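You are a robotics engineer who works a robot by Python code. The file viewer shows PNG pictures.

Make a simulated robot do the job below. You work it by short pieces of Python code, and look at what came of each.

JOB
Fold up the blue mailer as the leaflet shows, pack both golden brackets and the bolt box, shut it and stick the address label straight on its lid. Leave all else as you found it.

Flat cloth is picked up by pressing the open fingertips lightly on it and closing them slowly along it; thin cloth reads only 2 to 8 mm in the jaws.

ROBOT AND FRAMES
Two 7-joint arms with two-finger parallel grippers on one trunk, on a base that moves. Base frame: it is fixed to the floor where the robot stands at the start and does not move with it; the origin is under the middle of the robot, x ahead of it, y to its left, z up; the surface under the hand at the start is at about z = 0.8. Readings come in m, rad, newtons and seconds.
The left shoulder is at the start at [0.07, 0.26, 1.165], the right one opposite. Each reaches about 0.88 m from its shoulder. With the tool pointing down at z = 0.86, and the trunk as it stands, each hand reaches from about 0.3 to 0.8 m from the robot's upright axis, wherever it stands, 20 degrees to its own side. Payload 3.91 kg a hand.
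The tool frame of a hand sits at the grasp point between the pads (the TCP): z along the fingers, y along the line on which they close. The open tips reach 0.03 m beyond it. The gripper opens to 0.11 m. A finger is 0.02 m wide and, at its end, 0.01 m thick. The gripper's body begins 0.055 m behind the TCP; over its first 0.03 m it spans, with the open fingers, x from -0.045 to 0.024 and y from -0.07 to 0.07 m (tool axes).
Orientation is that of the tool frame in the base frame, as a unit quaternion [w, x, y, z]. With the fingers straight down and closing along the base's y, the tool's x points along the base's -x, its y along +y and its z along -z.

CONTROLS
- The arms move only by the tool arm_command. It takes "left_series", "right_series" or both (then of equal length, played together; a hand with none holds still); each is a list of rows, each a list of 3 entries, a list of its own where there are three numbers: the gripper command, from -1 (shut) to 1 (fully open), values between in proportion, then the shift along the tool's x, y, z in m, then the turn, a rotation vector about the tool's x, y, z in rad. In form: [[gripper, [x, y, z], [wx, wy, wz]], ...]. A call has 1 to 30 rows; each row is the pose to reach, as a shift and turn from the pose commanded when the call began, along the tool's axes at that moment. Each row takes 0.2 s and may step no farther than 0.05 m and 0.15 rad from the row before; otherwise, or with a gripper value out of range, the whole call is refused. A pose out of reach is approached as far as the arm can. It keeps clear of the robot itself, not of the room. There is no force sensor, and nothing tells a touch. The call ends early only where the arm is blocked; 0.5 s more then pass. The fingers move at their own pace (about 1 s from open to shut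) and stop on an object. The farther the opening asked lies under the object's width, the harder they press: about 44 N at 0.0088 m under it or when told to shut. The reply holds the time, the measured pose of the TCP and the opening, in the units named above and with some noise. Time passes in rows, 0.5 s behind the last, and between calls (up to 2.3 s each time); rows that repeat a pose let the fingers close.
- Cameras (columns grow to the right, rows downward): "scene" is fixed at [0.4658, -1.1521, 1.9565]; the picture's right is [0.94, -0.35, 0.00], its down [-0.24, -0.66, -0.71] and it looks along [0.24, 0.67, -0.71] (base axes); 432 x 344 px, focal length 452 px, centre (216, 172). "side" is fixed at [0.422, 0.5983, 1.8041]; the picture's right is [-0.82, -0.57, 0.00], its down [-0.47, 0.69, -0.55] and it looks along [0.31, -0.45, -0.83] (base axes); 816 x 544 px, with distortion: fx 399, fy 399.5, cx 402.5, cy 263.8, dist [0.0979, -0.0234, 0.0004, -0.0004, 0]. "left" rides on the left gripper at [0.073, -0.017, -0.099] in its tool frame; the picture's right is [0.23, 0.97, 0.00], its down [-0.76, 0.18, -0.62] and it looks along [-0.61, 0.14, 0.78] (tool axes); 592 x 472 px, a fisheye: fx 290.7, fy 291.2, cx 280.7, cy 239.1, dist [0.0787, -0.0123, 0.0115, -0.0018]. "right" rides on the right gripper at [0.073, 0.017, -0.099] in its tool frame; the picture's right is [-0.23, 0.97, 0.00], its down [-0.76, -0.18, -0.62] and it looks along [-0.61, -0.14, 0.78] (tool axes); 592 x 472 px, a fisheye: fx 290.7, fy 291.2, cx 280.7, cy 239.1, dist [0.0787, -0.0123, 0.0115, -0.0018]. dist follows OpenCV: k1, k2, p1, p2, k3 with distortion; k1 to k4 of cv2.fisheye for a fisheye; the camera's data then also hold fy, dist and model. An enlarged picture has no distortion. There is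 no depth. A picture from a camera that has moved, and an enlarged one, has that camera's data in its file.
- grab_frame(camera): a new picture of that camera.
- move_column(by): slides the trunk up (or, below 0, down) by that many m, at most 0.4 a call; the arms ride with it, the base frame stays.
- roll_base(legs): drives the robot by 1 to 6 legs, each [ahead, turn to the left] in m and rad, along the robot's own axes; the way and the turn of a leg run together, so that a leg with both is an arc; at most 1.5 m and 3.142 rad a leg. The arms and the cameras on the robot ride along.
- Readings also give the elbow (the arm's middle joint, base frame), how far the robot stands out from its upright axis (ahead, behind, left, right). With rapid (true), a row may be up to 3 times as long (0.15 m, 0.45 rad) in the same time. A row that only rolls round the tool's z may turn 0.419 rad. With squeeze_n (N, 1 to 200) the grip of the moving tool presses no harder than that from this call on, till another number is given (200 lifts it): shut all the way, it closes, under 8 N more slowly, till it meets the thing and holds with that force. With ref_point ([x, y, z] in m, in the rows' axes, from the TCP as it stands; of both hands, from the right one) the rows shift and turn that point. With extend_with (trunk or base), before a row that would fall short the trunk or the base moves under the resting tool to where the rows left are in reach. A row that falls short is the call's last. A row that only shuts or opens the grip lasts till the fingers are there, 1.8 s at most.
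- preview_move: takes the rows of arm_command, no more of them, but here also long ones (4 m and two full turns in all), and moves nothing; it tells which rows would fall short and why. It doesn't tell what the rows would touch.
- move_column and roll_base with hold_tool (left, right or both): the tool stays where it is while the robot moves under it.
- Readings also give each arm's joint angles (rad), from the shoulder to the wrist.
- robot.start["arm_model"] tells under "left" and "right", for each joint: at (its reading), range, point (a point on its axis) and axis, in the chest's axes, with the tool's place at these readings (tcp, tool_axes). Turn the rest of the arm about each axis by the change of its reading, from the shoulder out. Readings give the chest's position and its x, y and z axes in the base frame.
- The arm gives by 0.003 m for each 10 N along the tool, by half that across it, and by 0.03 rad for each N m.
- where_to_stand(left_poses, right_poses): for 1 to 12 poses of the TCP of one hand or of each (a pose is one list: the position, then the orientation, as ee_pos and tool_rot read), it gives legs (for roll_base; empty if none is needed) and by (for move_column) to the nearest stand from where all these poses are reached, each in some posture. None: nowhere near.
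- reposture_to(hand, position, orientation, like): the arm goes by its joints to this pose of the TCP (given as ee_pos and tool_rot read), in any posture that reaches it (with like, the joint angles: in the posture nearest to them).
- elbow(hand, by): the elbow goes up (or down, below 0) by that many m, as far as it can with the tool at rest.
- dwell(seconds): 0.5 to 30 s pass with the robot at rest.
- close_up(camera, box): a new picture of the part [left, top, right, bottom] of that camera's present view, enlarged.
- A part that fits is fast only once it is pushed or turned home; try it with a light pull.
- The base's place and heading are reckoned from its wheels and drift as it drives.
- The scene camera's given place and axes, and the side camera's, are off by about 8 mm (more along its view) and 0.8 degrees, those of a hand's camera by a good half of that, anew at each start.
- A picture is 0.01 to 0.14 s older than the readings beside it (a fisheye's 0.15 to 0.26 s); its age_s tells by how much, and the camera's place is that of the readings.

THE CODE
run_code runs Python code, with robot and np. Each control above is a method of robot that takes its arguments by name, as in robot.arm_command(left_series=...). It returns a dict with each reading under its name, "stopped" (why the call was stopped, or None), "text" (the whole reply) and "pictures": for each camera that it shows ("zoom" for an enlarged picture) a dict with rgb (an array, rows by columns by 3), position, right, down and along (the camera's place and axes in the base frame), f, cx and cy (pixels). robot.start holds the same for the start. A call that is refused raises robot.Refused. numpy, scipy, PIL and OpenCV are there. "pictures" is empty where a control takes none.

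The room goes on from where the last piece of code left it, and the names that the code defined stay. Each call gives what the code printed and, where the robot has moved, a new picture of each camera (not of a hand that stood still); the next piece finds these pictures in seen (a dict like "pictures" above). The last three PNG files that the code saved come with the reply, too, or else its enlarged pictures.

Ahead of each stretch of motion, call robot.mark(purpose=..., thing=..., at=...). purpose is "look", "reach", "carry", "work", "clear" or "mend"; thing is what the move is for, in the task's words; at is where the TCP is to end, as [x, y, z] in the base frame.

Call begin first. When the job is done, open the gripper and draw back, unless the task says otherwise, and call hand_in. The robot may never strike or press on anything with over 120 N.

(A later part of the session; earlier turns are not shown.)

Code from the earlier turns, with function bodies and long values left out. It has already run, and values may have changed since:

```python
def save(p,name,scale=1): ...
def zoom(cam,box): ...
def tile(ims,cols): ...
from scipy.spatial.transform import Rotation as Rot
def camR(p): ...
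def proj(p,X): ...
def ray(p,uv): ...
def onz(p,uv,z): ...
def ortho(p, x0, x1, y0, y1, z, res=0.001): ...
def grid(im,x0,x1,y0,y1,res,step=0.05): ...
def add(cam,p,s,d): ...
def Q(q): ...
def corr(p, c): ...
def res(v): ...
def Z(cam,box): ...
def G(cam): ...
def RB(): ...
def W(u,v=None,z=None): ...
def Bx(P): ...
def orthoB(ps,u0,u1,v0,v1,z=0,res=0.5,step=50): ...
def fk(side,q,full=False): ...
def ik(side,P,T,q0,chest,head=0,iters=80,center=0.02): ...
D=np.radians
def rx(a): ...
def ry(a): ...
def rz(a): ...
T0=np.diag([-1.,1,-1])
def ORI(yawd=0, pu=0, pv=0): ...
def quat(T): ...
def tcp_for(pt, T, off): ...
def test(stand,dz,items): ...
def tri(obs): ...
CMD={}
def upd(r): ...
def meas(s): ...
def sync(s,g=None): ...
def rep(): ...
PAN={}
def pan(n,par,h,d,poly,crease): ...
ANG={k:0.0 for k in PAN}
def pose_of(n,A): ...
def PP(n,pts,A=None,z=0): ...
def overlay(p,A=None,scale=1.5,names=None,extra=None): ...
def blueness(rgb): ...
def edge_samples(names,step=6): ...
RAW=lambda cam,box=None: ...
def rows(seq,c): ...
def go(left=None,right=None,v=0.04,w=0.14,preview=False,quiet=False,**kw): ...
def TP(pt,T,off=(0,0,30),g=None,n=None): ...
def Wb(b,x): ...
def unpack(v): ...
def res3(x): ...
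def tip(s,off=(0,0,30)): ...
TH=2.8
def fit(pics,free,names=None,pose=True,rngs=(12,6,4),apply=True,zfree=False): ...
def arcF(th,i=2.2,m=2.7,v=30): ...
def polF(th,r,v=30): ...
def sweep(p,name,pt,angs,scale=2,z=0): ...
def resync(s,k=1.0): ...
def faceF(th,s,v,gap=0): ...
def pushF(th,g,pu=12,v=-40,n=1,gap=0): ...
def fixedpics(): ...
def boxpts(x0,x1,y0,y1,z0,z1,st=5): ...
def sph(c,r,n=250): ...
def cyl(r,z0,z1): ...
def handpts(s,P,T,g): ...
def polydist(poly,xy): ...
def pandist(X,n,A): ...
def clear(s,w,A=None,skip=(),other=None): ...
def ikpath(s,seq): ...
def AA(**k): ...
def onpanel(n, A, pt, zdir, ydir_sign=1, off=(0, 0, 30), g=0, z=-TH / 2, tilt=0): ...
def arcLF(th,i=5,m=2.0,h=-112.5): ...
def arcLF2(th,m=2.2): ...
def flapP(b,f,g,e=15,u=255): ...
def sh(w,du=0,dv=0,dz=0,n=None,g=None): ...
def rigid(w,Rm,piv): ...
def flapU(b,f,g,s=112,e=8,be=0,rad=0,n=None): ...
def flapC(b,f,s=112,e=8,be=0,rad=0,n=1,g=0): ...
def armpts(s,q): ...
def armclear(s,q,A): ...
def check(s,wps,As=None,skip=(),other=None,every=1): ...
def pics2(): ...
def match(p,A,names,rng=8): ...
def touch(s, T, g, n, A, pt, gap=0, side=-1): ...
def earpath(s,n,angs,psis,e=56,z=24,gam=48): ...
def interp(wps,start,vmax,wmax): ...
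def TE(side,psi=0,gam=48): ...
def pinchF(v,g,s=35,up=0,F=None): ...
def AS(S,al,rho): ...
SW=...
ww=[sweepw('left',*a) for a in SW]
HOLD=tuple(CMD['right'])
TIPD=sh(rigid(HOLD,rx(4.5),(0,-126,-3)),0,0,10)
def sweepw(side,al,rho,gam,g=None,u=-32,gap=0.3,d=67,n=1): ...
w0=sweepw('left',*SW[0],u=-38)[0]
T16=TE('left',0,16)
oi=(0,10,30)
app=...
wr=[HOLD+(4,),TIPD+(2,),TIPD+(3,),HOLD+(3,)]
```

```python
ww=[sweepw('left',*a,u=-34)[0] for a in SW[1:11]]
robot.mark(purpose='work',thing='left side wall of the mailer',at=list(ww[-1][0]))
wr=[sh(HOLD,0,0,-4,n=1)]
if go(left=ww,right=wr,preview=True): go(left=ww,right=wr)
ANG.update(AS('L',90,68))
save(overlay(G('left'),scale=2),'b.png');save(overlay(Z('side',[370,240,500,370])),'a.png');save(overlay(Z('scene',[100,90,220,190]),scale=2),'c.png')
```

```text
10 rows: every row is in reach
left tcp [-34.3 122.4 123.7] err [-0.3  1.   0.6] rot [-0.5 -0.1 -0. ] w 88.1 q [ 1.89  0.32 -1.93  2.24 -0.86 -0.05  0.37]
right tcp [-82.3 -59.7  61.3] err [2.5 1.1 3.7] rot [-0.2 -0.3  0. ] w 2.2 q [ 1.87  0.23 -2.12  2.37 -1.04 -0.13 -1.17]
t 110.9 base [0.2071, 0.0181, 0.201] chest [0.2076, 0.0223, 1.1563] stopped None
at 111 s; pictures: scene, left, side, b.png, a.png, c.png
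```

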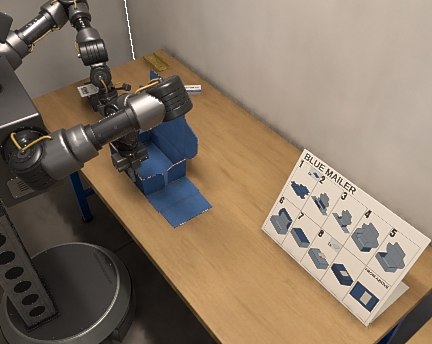

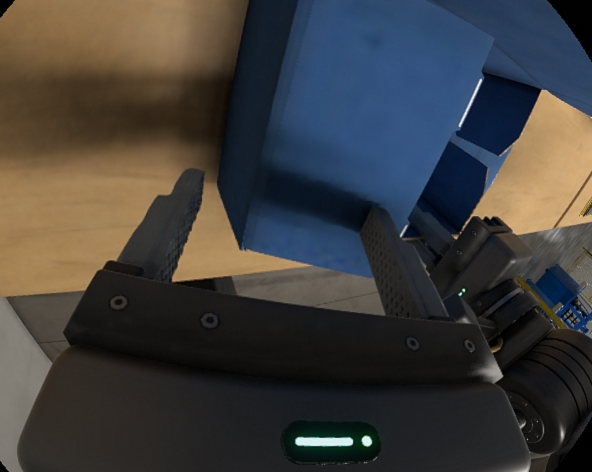

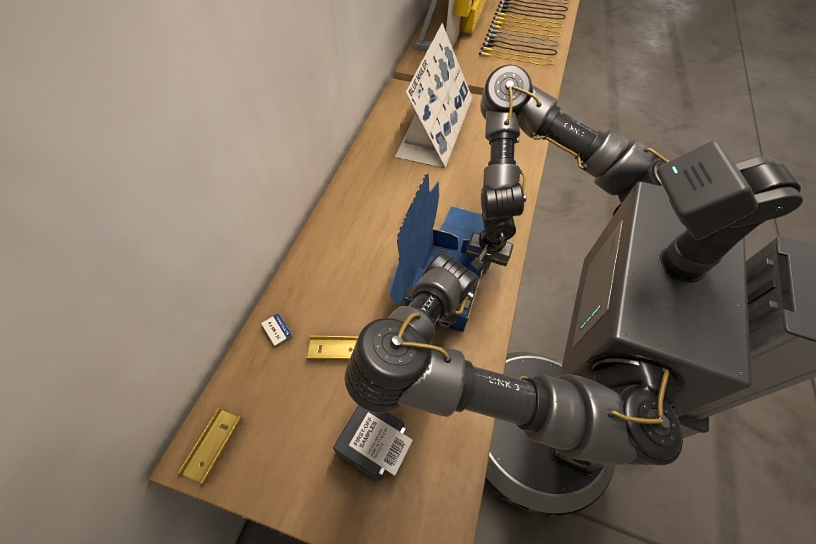

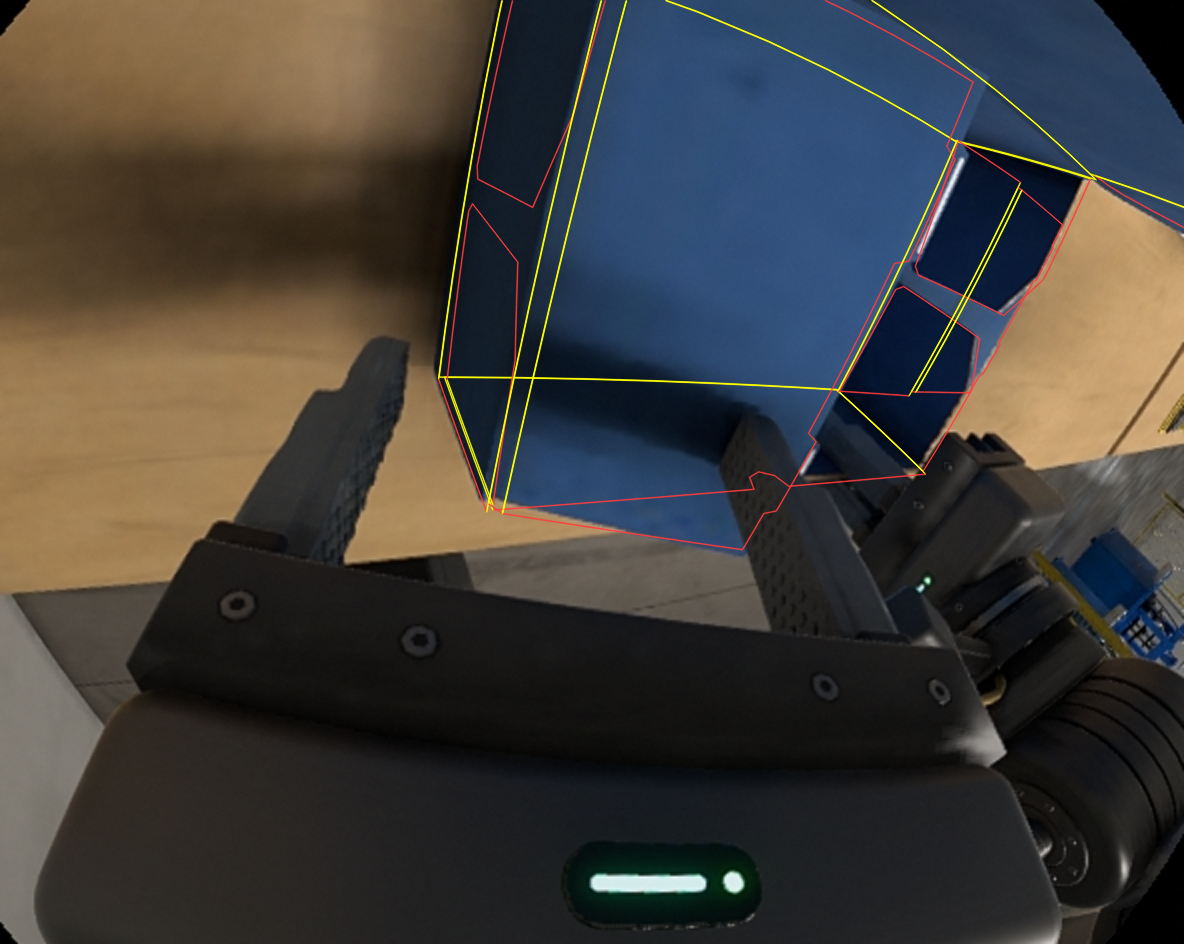

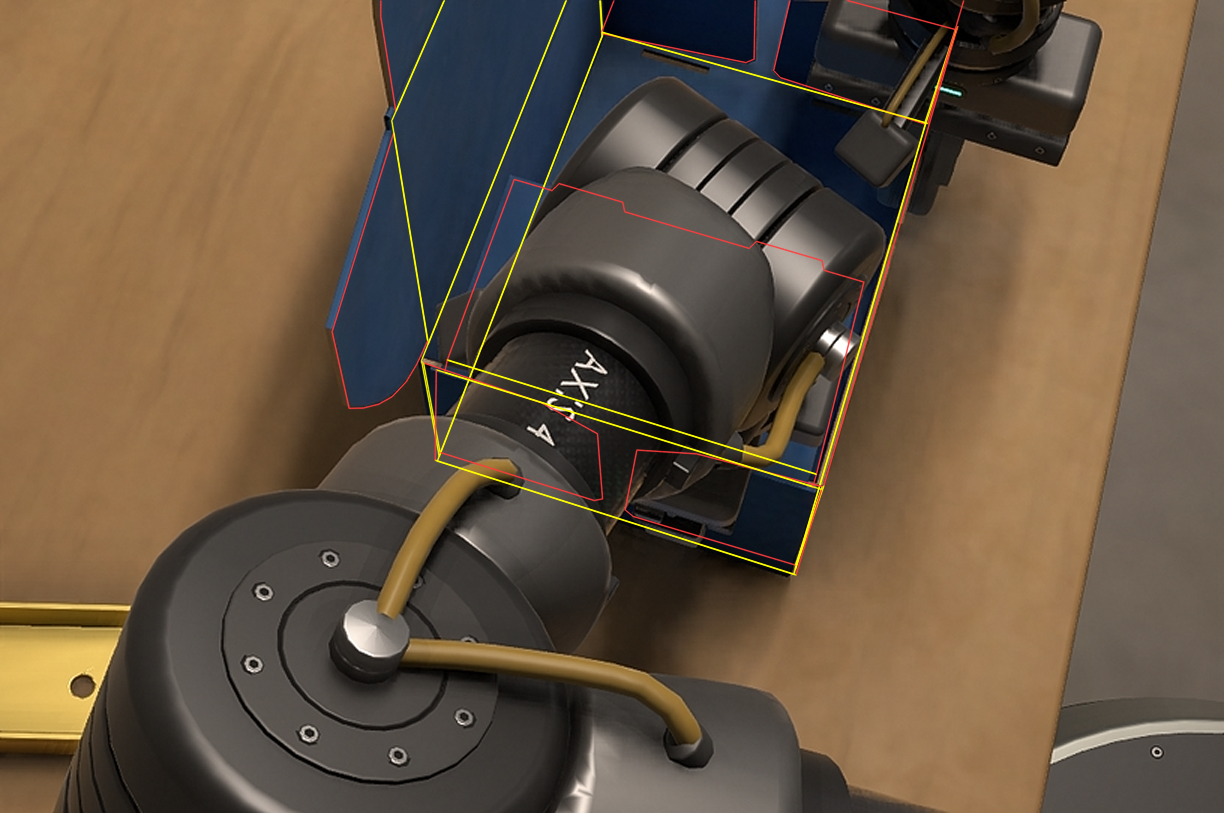

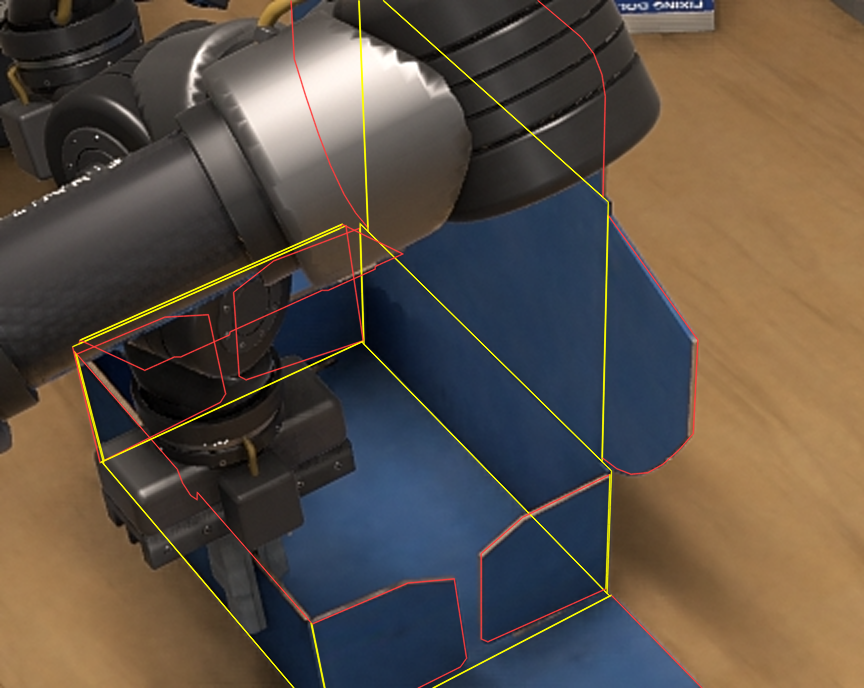

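```python
SW2=[(90,80,20,80),(90,87,20,72),(90,95,19,None),(90,108,15,None),(90,118,12,None),(90,127,10,None),(90,135,8,None),(90,143,6,None),(90,150,3,None),(90,156,2,None),(90,162,1,None)]
ww=[sweepw('left',*a,u=-34,gap=0.0)[0] for a in SW2];print([round(float(w[2]),1) for w in ww])
robot.mark(purpose='work',thing='left side wall of the mailer',at=list(ww[-1][0]))
go(left=ww)
ANG.update(AS('L',90,162))
save(overlay(G('left'),scale=2),'b.png');save(G('left'),'a.png',2);save(Z('scene',[100,110,170,166]),'c.png',2)
```

```text
[80.0, 72.0, 66.3, 63.0, 58.8, 54.0, 48.7, 42.7, 37.0, 31.8, 26.3]
left tcp [-32.9 114.9  59.3] err [1.1 0.1 0.1] rot [-0.2 -0.1 -0.3] w 26.2 q [ 1.83  0.03 -2.03  2.04 -1.03  0.03  0.44]
right tcp [-82.4 -59.7  61.3] err [2.4 1.1 3.7] rot [-0.1 -0.2  0. ] w 2.2 q [ 1.87  0.23 -2.12  2.37 -1.04 -0.13 -1.17]
t 113.5 base [0.2071, 0.0181, 0.201] chest [0.2075, 0.0219, 1.1561] stopped None
at 113 s; pictures: scene, left, side, b.png, a.png, c.png
```

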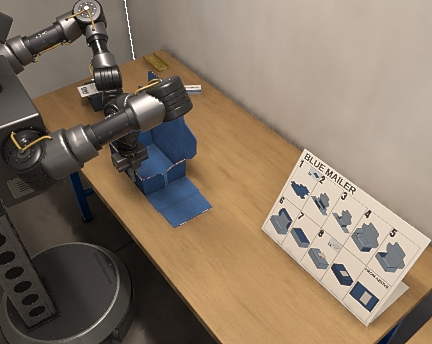

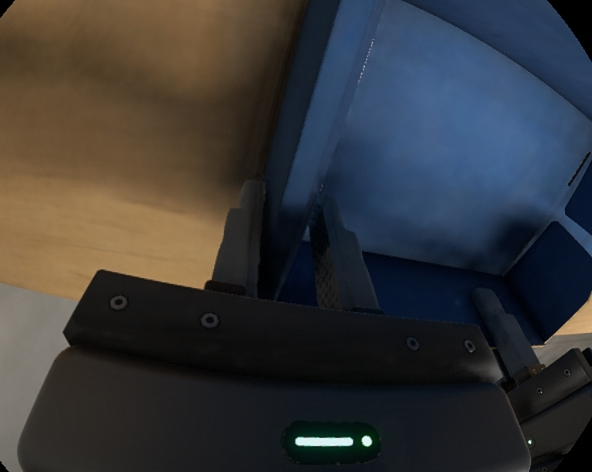

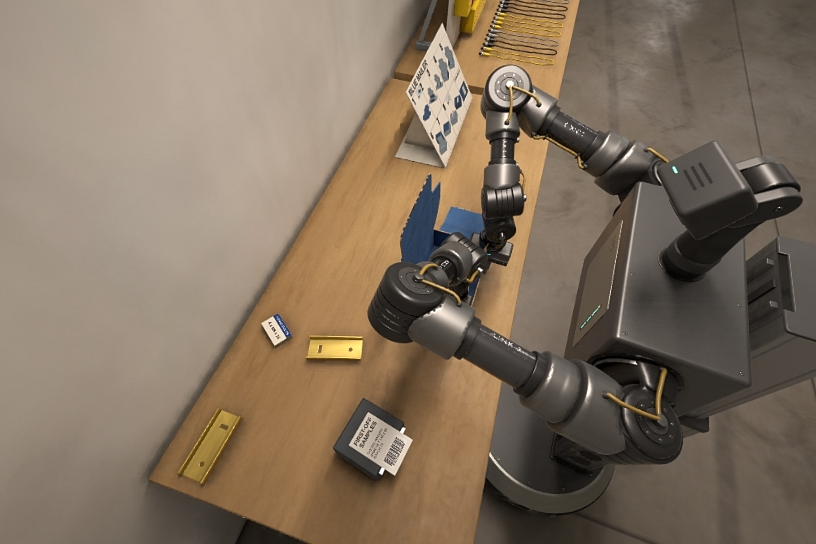

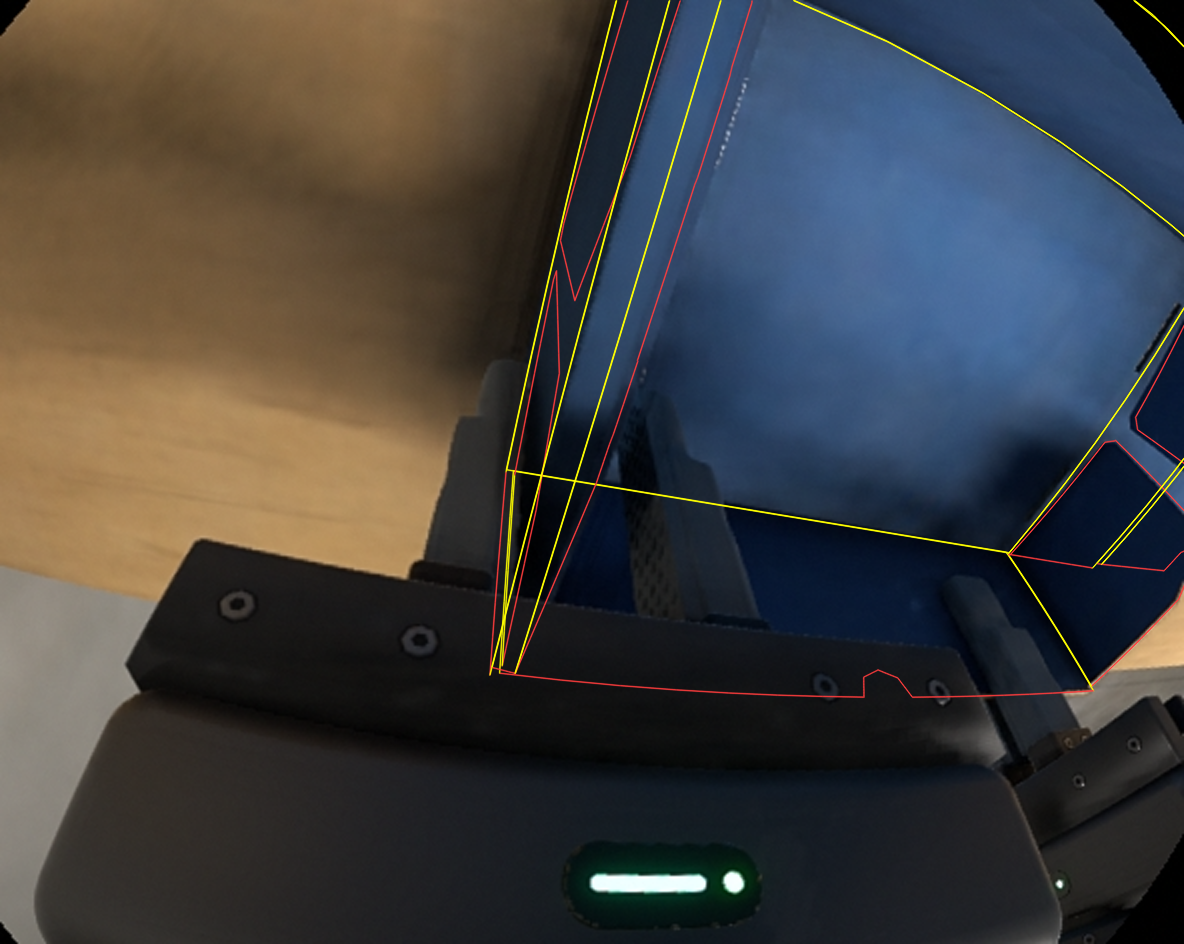

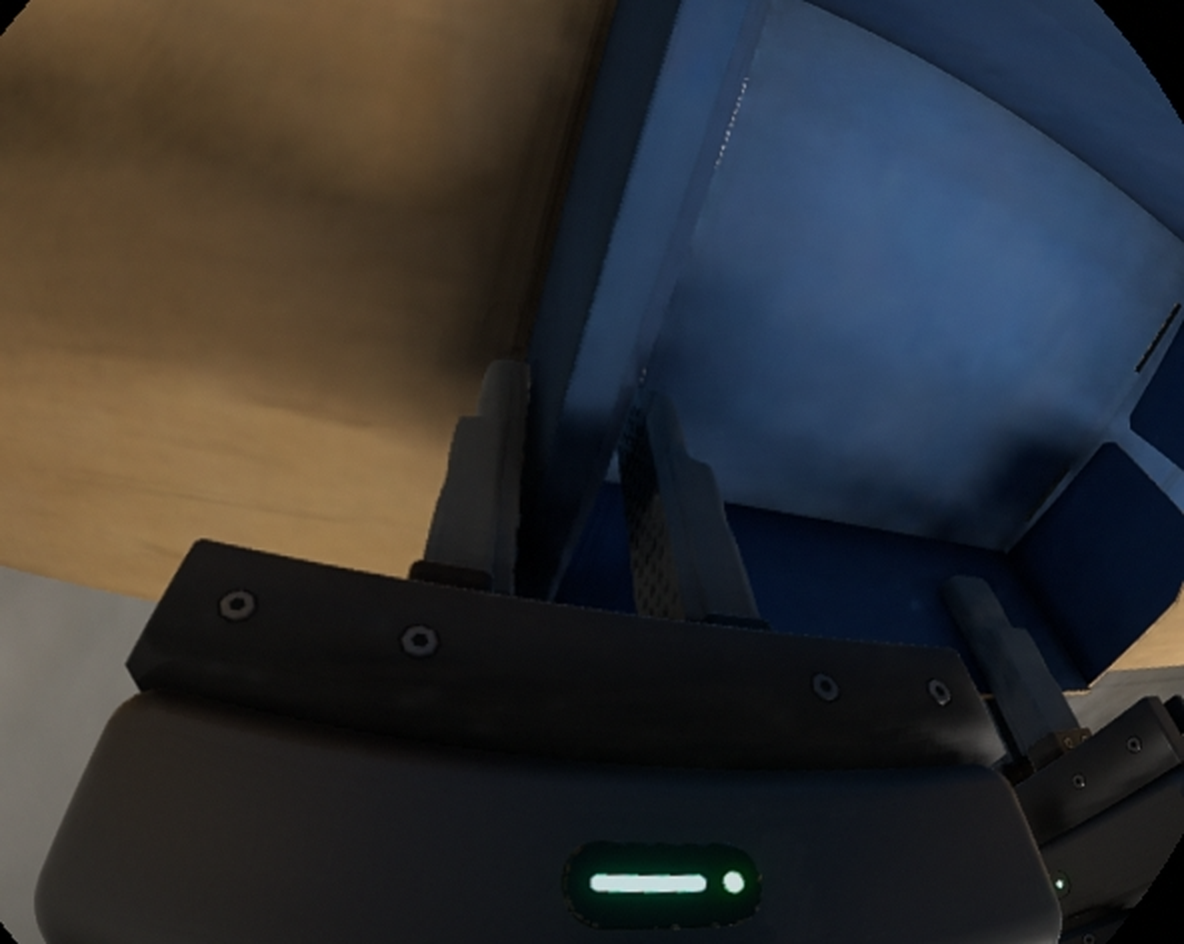

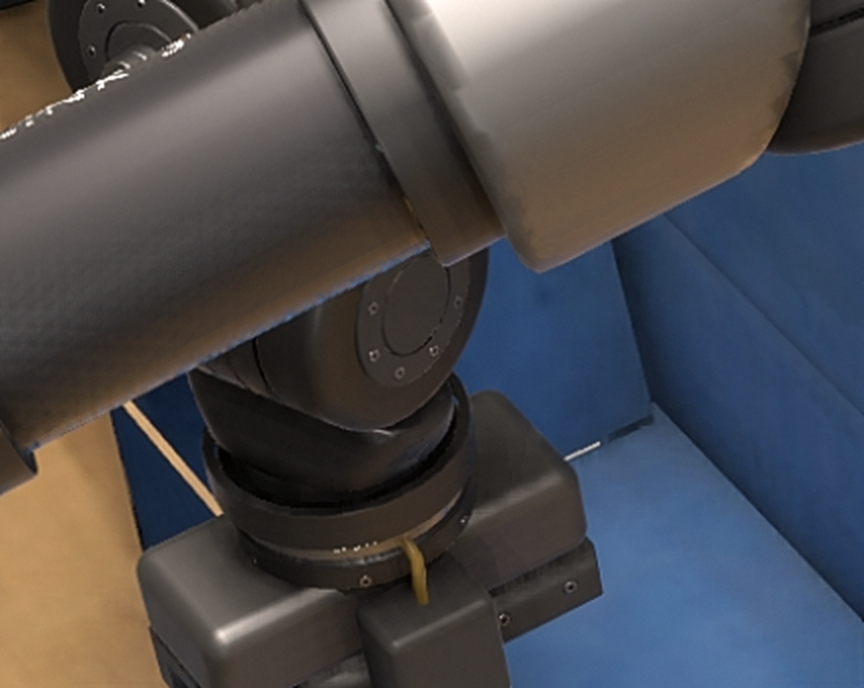

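```python
ww=[sh(sweepw('left',90,r_,0,None,u=-34,gap=0)[0],0,-0.7,0,n=1) for r_ in(168,174,180)];print([round(float(w[2]),1) for w in ww])
ww+=[sh(ww[-1],g=0,n=1)]
go(left=ww)
ANG.update(AS('L',90,180))
a=Z('left',[230,0,420,220]);c=Z('scene',[135,125,175,157])
go(left=[sh(ww[-1],0,-3,0,g=24,n=1)])
b=Z('left',[230,0,420,220]);d=Z('scene',[135,125,175,157])
save(tile([a['rgb'],b['rgb'],c['rgb'],d['rgb']],2),'a.png',1.3)
```

```text
[20.6, 14.7, 8.8]
left tcp [-33.3 120.2  58.5] err [ 0.7 -2.1  3.2] rot [-1.4 -0.3 -0.3] w 15.4 q [ 1.83  0.04 -2.03  2.06 -1.03  0.02  0.44]
right tcp [-82.5 -59.8  61.3] err [2.3 1.  3.7] rot [ 0.1 -0.4  0. ] w 2.2 q [ 1.87  0.24 -2.12  2.37 -1.04 -0.13 -1.17]
t 114.8 base [0.2072, 0.0181, 0.201] chest [0.2077, 0.0204, 1.1566] stopped None
left tcp [-32.7 118.   54.3] err [ 1.3 -1.3 -1. ] rot [-0.  -0.1 -0.3] w 24.3 q [ 1.83  0.02 -2.04  2.04 -1.04  0.03  0.44]
right tcp [-82.4 -59.7  61.3] err [2.4 1.1 3.7] rot [ 0.2 -0.3  0.2] w 2.2 q [ 1.87  0.24 -2.12  2.37 -1.04 -0.13 -1.17]
t 116.1 base [0.2071, 0.0181, 0.201] chest [0.2082, 0.0208, 1.1563] stopped None
at 116 s; pictures: scene, left, side, a.png
```

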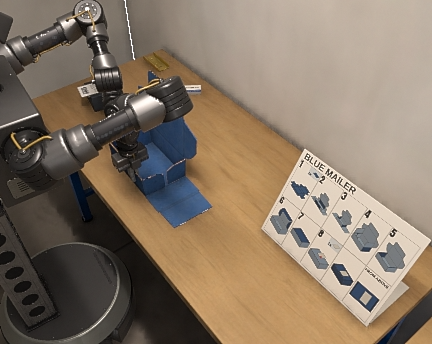

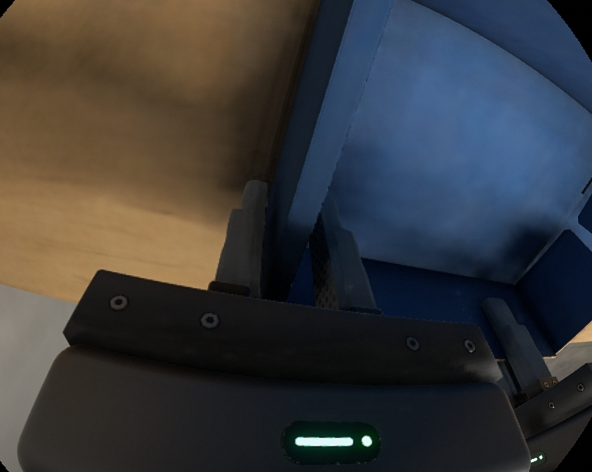

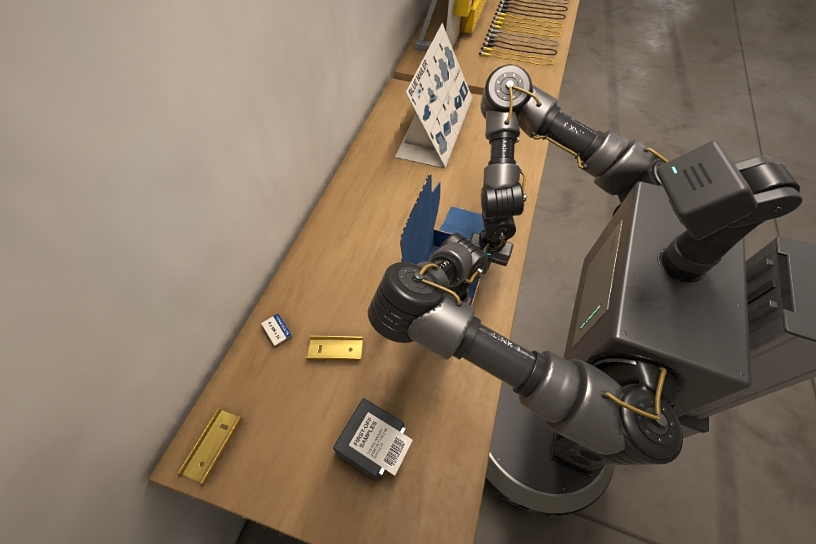

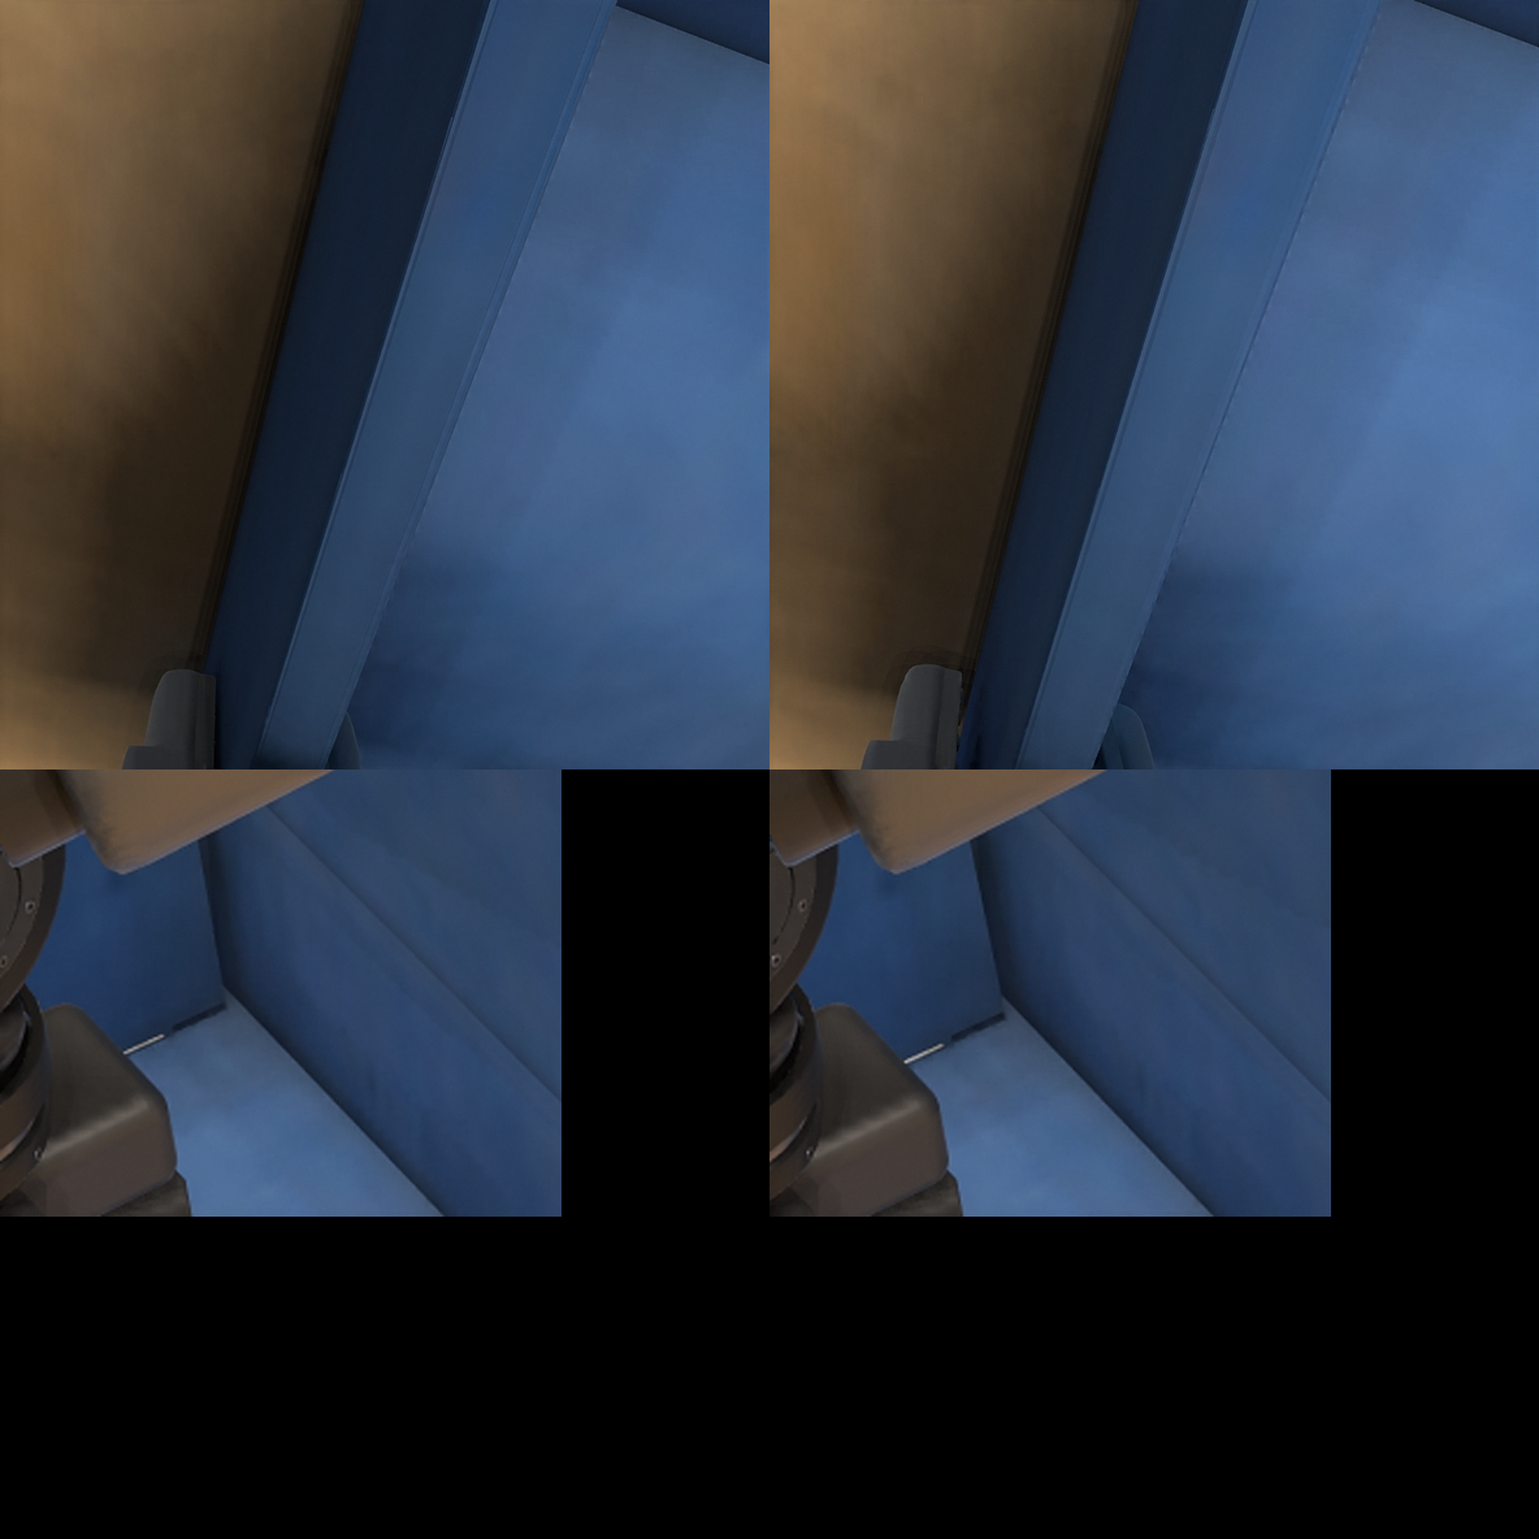

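```python
Tv=ORI(180)
def jaw(vout,g,z,k=1,u=-34,n=1,gam=0): return TP((u,k*vout,z),RB()@rx(-k*gam)@rz(180)@T0,(0,-k*max(g,8.8)/2,30),g,n)
ww=[jaw(129,30,17),jaw(128.5,33,8),jaw(127,24,8),jaw(126.5,16,8.5),jaw(126.5,8.8,9),jaw(126.5,0,9)]
robot.mark(purpose='work',thing='tabs of the left side wall',at=list(ww[-1][0]))
go(left=ww)
a=Z('left',[230,0,420,220]);c=Z('scene',[135,125,175,157])
save(tile([a['rgb'],c['rgb']],2),'a.png',1.3)
```

```text
left tcp [-33.7 122.   36.9] err [ 0.3 -0.1 -2.1] rot [-0.  -0.2  0.1] w 8.9 q [ 1.79  0.02 -2.06  2.03 -1.04 -0.01  0.43]
right tcp [-82.5 -60.   61.2] err [2.3 0.8 3.6] rot [ 0.2 -0.2  0. ] w 2.6 q [ 1.87  0.24 -2.12  2.37 -1.04 -0.13 -1.18]
t 117.7 base [0.2071, 0.0181, 0.201] chest [0.2079, 0.0204, 1.1576] stopped None
at 118 s; pictures: scene, left, side, a.png
```

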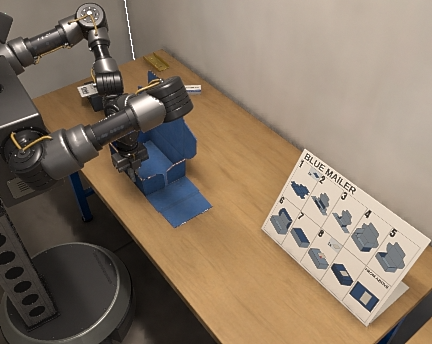

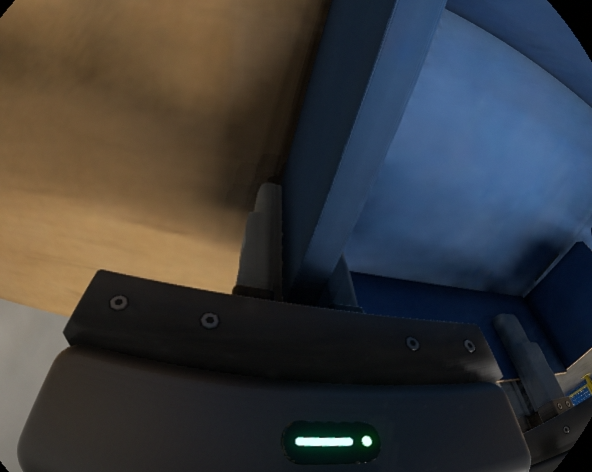

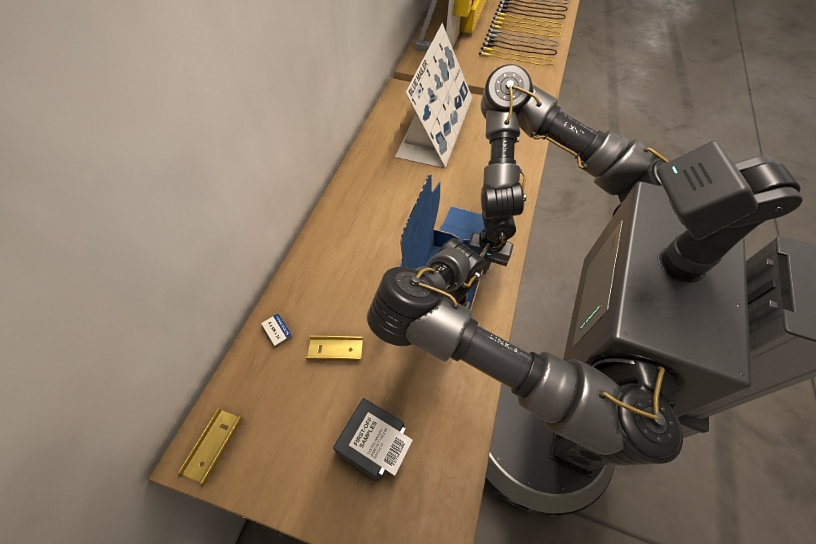

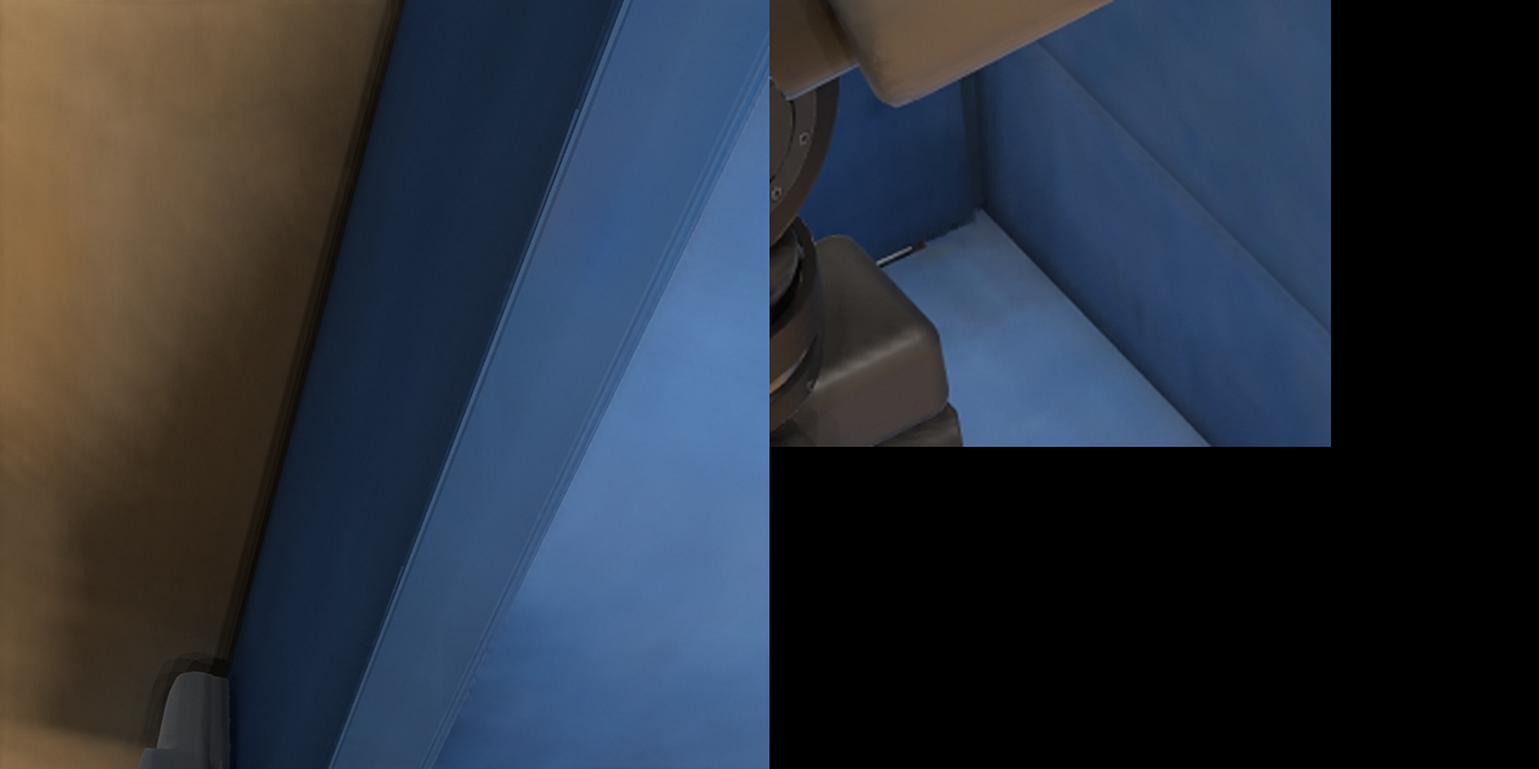

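```python
ps=pics2()
save(G('side'),'a.png'); save(ps[0],'b.png'); save(ps[1],'c.png')
rep()
```

```text
left tcp [-33.7 122.   36.9] err [ 0.3 -0.1 -2.1] rot [-0.  -0.2  0.1] w 8.9 q [ 1.79  0.02 -2.06  2.03 -1.04 -0.01  0.43]
right tcp [-82.5 -60.   61.2] err [2.3 0.8 3.6] rot [ 0.2 -0.2  0. ] w 2.6 q [ 1.87  0.24 -2.12  2.37 -1.04 -0.13 -1.18]
t 117.7 base [0.2071, 0.0181, 0.201] chest [0.2079, 0.0204, 1.1576] stopped None
at 118 s; pictures: a.png, b.png, c.png
```

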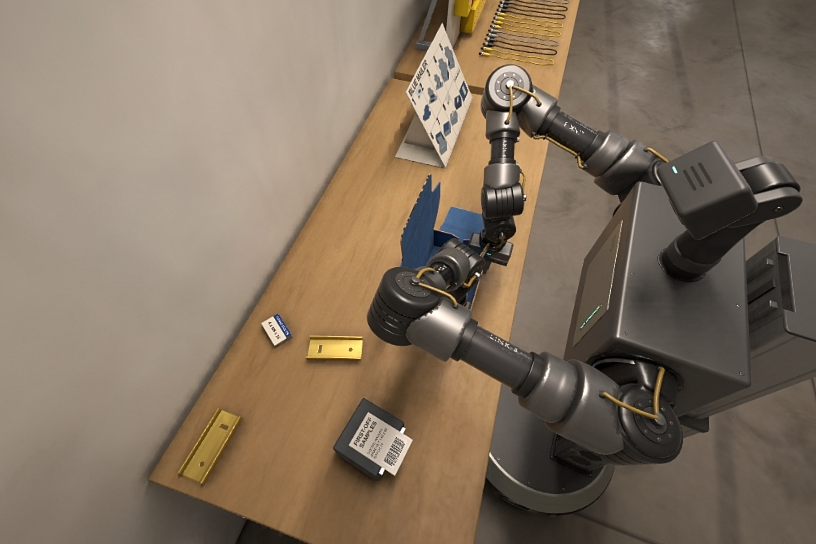

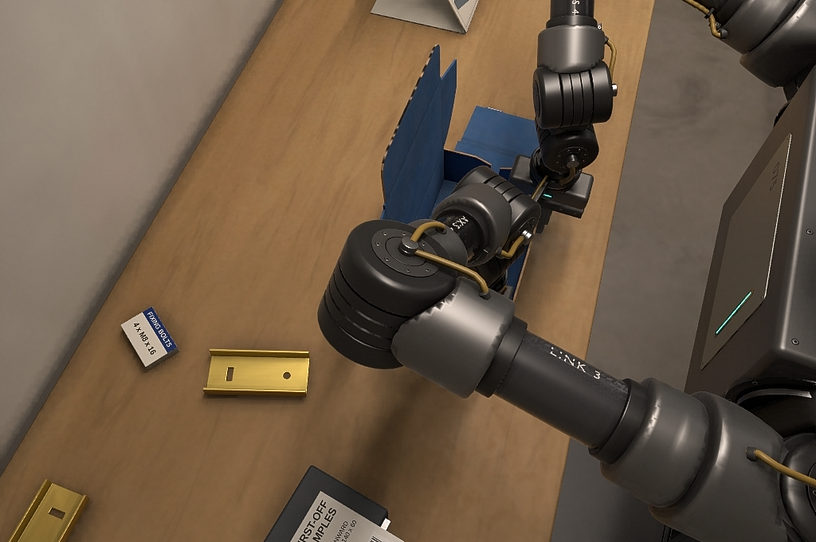

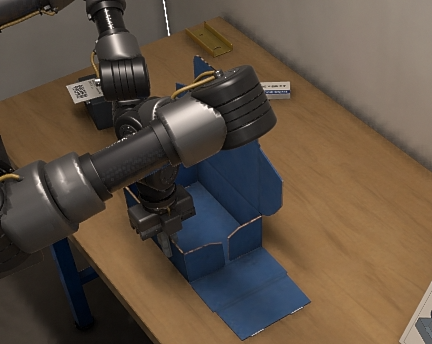

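```python
pl=G('left');pr=G('right')
save(overlay(pl),'a.png'); save(overlay(pr),'b.png')
ps=Z('scene',[110,110,230,210]); save(overlay(ps,scale=2),'c.png')
for n in ['base','F','EFR','EBR','OR','MR','IR','lid','T','LFR']: print(n,PAN[n]['par'],np.round(PAN[n]['poly'],1).tolist())
print(CMD, HOLD)
```

```text
base None [[-82.0, -126.0], [-82.0, 126.0], [82.0, 126.0], [82.0, -126.0]]
F base [[-82.0, -123.5], [-164.5, -123.5], [-164.5, -10.5], [-157.0, -7.5], [-154.0, 0.0], [-157.0, 7.5], [-164.5, 10.5], [-164.5, 123.5], [-82.0, 123.5]]
EFR F [[-85.0, -123.5], [-85.0, -196.5], [-89.0, -200.5], [-147.0, -200.5], [-159.0, -176.0], [-162.5, -123.5]]
EBR B [[85.0, -123.5], [85.0, -196.5], [89.0, -200.5], [147.0, -200.5], [159.3, -176.0], [163.0, -123.5]]
OR base [[-83.0, -126.0], [-83.0, -209.7], [83.0, -209.7], [83.0, -126.0]]
MR OR [[-79.3, -209.7], [-79.3, -215.7], [79.3, -215.7], [79.3, -209.7]]
IR MR [[-79.3, -215.7], [-75.8, -297.3], [-59.0, -297.3], [-57.0, -301.0], [-29.0, -301.0], [-27.0, -297.3], [27.0, -297.3], [29.0, -301.0], [57.0, -301.0], [59.0, -297.3], [75.8, -297.3], [79.3, -215.7]]
lid B [[165.5, -115.0], [325.5, -115.0], [325.5, 115.0], [165.5, 115.0]]
T lid [[325.5, -110.5], [382.0, -110.5], [392.0, -107.5], [399.5, -100.5], [402.5, -90.0], [402.5, 90.0], [399.5, 100.5], [392.0, 107.5], [382.0, 110.5], [325.5, 110.5]]
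LFR lid [[168.0, -115.0], [170.0, -128.0], [175.0, -140.0], [186.0, -154.0], [200.0, -166.0], [218.0, -178.5], [235.5, -189.0], [292.0, -189.0], [318.0, -115.0]]
{'left': [array([0.5866, 0.146 , 0.8422]), array([[ 0.9661,  0.2582,  0.    ],
       [ 0.2582, -0.9661,  0.    ],
       [ 0.    ,  0.    , -1.    ]]), 0.0], 'right': [array([ 0.5847, -0.0437,  0.8608]), array([[-0.2576,  0.9661,  0.0169],
       [ 0.9662,  0.2576,  0.0045],
       [ 0.    ,  0.0175, -0.9998]]), 0.0]} (array([ 0.5847, -0.0437,  0.8648]), array([[-0.2576,  0.9661,  0.0169],
       [ 0.9662,  0.2576,  0.0045],
       [-0.    ,  0.0175, -0.9998]]), 0.0)
at 118 s; pictures: a.png, b.png, c.png
```

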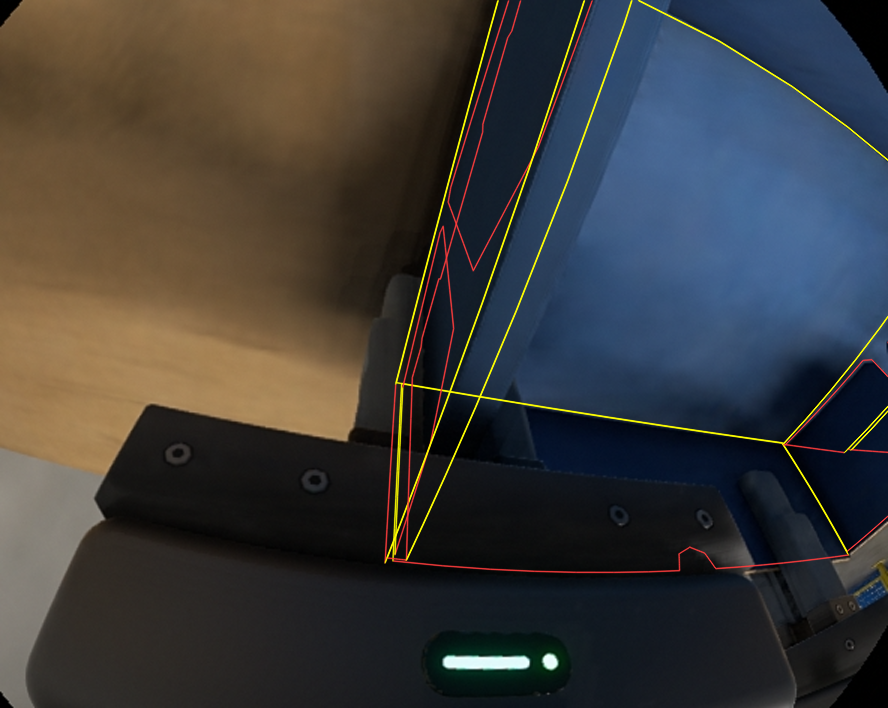

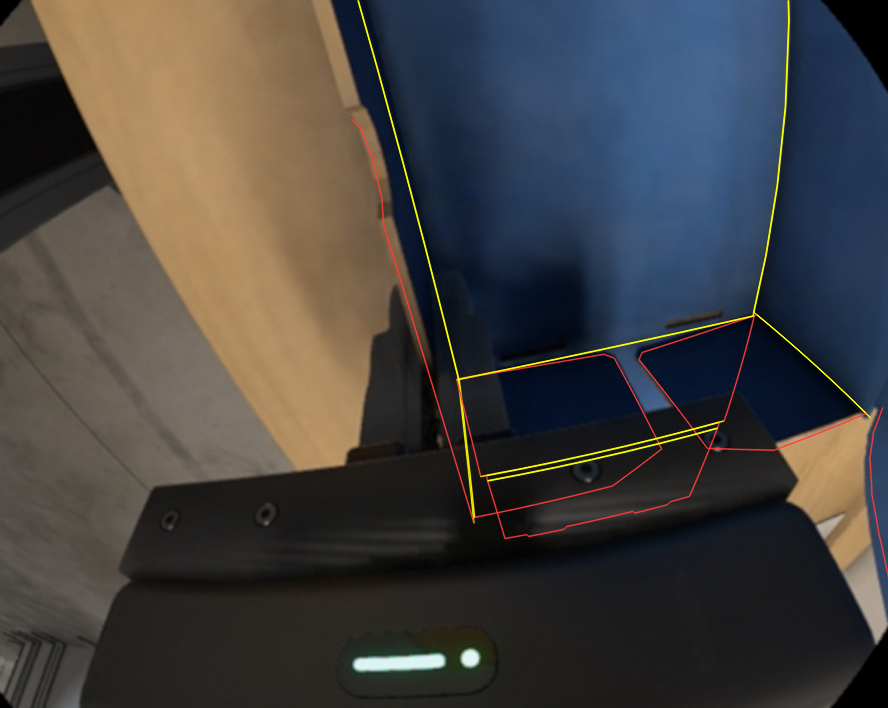

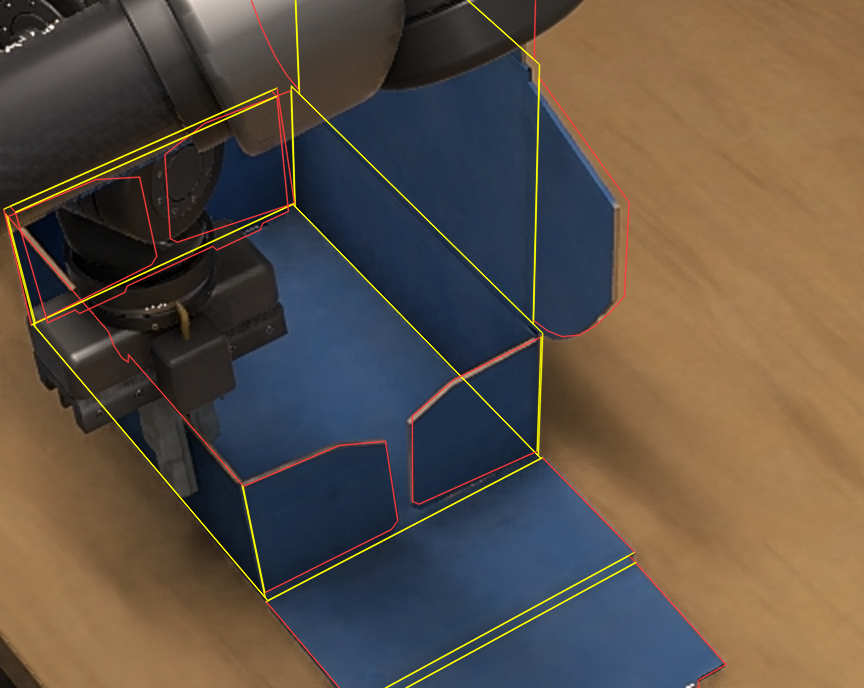

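```python
LH=(CMD['left'][0].copy(),CMD['left'][1].copy(),0.0)
Pl,Tl=meas('left');print(Bx(Pl),Bx(LH[0]))
r0=(HOLD[0],HOLD[1],0)
RW=[(HOLD[0],HOLD[1],16,2),
    TP((-83,-60,70),ORI(-90,1,0),g=16,n=1),
    TP((-83,-62,104),ORI(-90,1,0),g=16,n=1),
    TP((-78,-100,112),ORI(-106,0,0),g=8,n=2),
    TP((-64,-190,108),ORI(-138,0,6),g=0,n=4),
    TP((-48,-280,78),ORI(-168,0,12),g=0,n=4),
    TP((-38,-312,45),TE('right',0,16),(0,-10,30),g=0,n=2),
    TP((-38,-311,26),TE('right',0,16),(0,-10,30),g=0,n=1)]
print(np.degrees(Rot.from_matrix(ORI(-180,0,16).T@TE('right',0,16)).magnitude()))
rowsR=interp(RW,CMD['right'],.04,.14);print(len(rowsR))
check('right',rowsR,other=LH,skip=('F',))
go(right=RW,preview=True)
```

```text
[-33.7238 121.975   36.8992] [-34.  122.1  39. ]
1.2901018651973536e-14
17
0 [-85. -61.  60.] {'body': ('F', 32.2), 'fing': ('base', 29.7), 'other': 26.9} ('base', 45.0) [ 1.81  0.27 -2.03  2.37 -1.14 -0.13 -1.17] ik 0.000
1 [-85. -61.  62.] {'body': ('F', 34.2), 'fing': ('base', 31.7), 'other': 27.7} ('base', 45.0) [ 1.81  0.27 -2.02  2.38 -1.14 -0.12 -1.16] ik 0.000
2 [-84. -60. 100.] {'body': ('base', 45.0), 'fing': ('base', 45.0), 'other': 31.8} ('base', 45.0) [ 1.92  0.28 -1.98  2.41 -1.13 -0.01 -1.14] ik 0.000
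3 [-84. -62. 134.] {'body': ('base', 45.0), 'fing': ('base', 45.0), 'other': 32.5} ('base', 45.0) [ 2.01  0.31 -1.94  2.43 -1.12  0.09 -1.13] ik 0.000
4 [-81. -81. 138.] {'body': ('base', 45.0), 'fing': ('EFR', 41.2), 'other': 50.1} ('base', 45.0) [ 2.02  0.37 -1.95  2.44 -1.13  0.11 -1.04] ik 0.000
5 [ -78. -100.  142.] {'body': ('base', 45.0), 'fing': ('EFR', 33.7), 'other': 72.2} ('base', 45.0) [ 2.03  0.44 -1.96  2.44 -1.14  0.13 -0.96] ik 0.000
6 [ -75. -123.  141.] {'body': ('base', 45.0), 'fing': ('EFR', 30.5), 'other': 103.8} ('base', 45.0) [ 2.02  0.54 -1.97  2.44 -1.16  0.13 -0.92] ik 0.000
7 [ -71. -147.  140.] {'body': ('base', 45.0), 'fing': ('EFR', 31.3), 'other': 137.7} ('base', 45.0) [ 2.01  0.64 -1.97  2.44 -1.17  0.13 -0.88] ik 0.000
8 [ -67. -170.  139.] {'body': ('base', 45.0), 'fing': ('EFR', 41.8), 'other': 172.9} ('base', 45.0) [ 2.    0.74 -1.96  2.42 -1.19  0.14 -0.84] ik 0.000
9 [ -64. -193.  138.] {'body': ('base', 45.0), 'fing': ('base', 45.0), 'other': 208.9} ('base', 45.0) [ 1.99  0.84 -1.96  2.4  -1.22  0.15 -0.81] ik 0.000
10 [ -60. -216.  130.] {'body': ('base', 45.0), 'fing': ('base', 45.0), 'other': 232.8} ('base', 45.0) [ 1.96  0.92 -1.95  2.36 -1.23  0.15 -0.81] ik 0.000
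11 [ -56. -240.  123.] {'body': ('base', 45.0), 'fing': ('base', 45.0), 'other': 255.0} ('base', 45.0) [ 1.93  1.01 -1.94  2.31 -1.25  0.16 -0.8 ] ik 0.000
12 [ -52. -263.  115.] {'body': ('base', 45.0), 'fing': ('base', 45.0), 'other': 278.9} ('base', 45.0) [ 1.89  1.08 -1.92  2.25 -1.26  0.16 -0.8 ] ik 0.000
13 [ -48. -286.  107.] {'body': ('base', 45.0), 'fing': ('base', 45.0), 'other': 304.2} ('base', 45.0) [ 1.85  1.14 -1.9   2.19 -1.27  0.17 -0.79] ik 0.000
14 [ -43. -308.   89.] {'body': ('base', 45.0), 'fing': ('base', 45.0), 'other': 329.1} ('base', 45.0) [ 1.77  1.19 -1.86  2.1  -1.26  0.17 -0.82] ik 0.000
15 [ -38. -330.   71.] {'body': ('base', 45.0), 'fing': ('table', 42.5), 'other': 355.4} ('base', 45.0) [ 1.69  1.23 -1.82  2.   -1.24  0.19 -0.85] ik 0.000
16 [ -38. -329.   52.] {'body': ('base', 45.0), 'fing': ('table', 23.5), 'other': 354.4} ('base', 45.0) [ 1.61  1.23 -1.79  1.98 -1.22  0.15 -0.86] ik 0.000
17 rows: every row is in reach
at 118 s; pictures: scene, side
```

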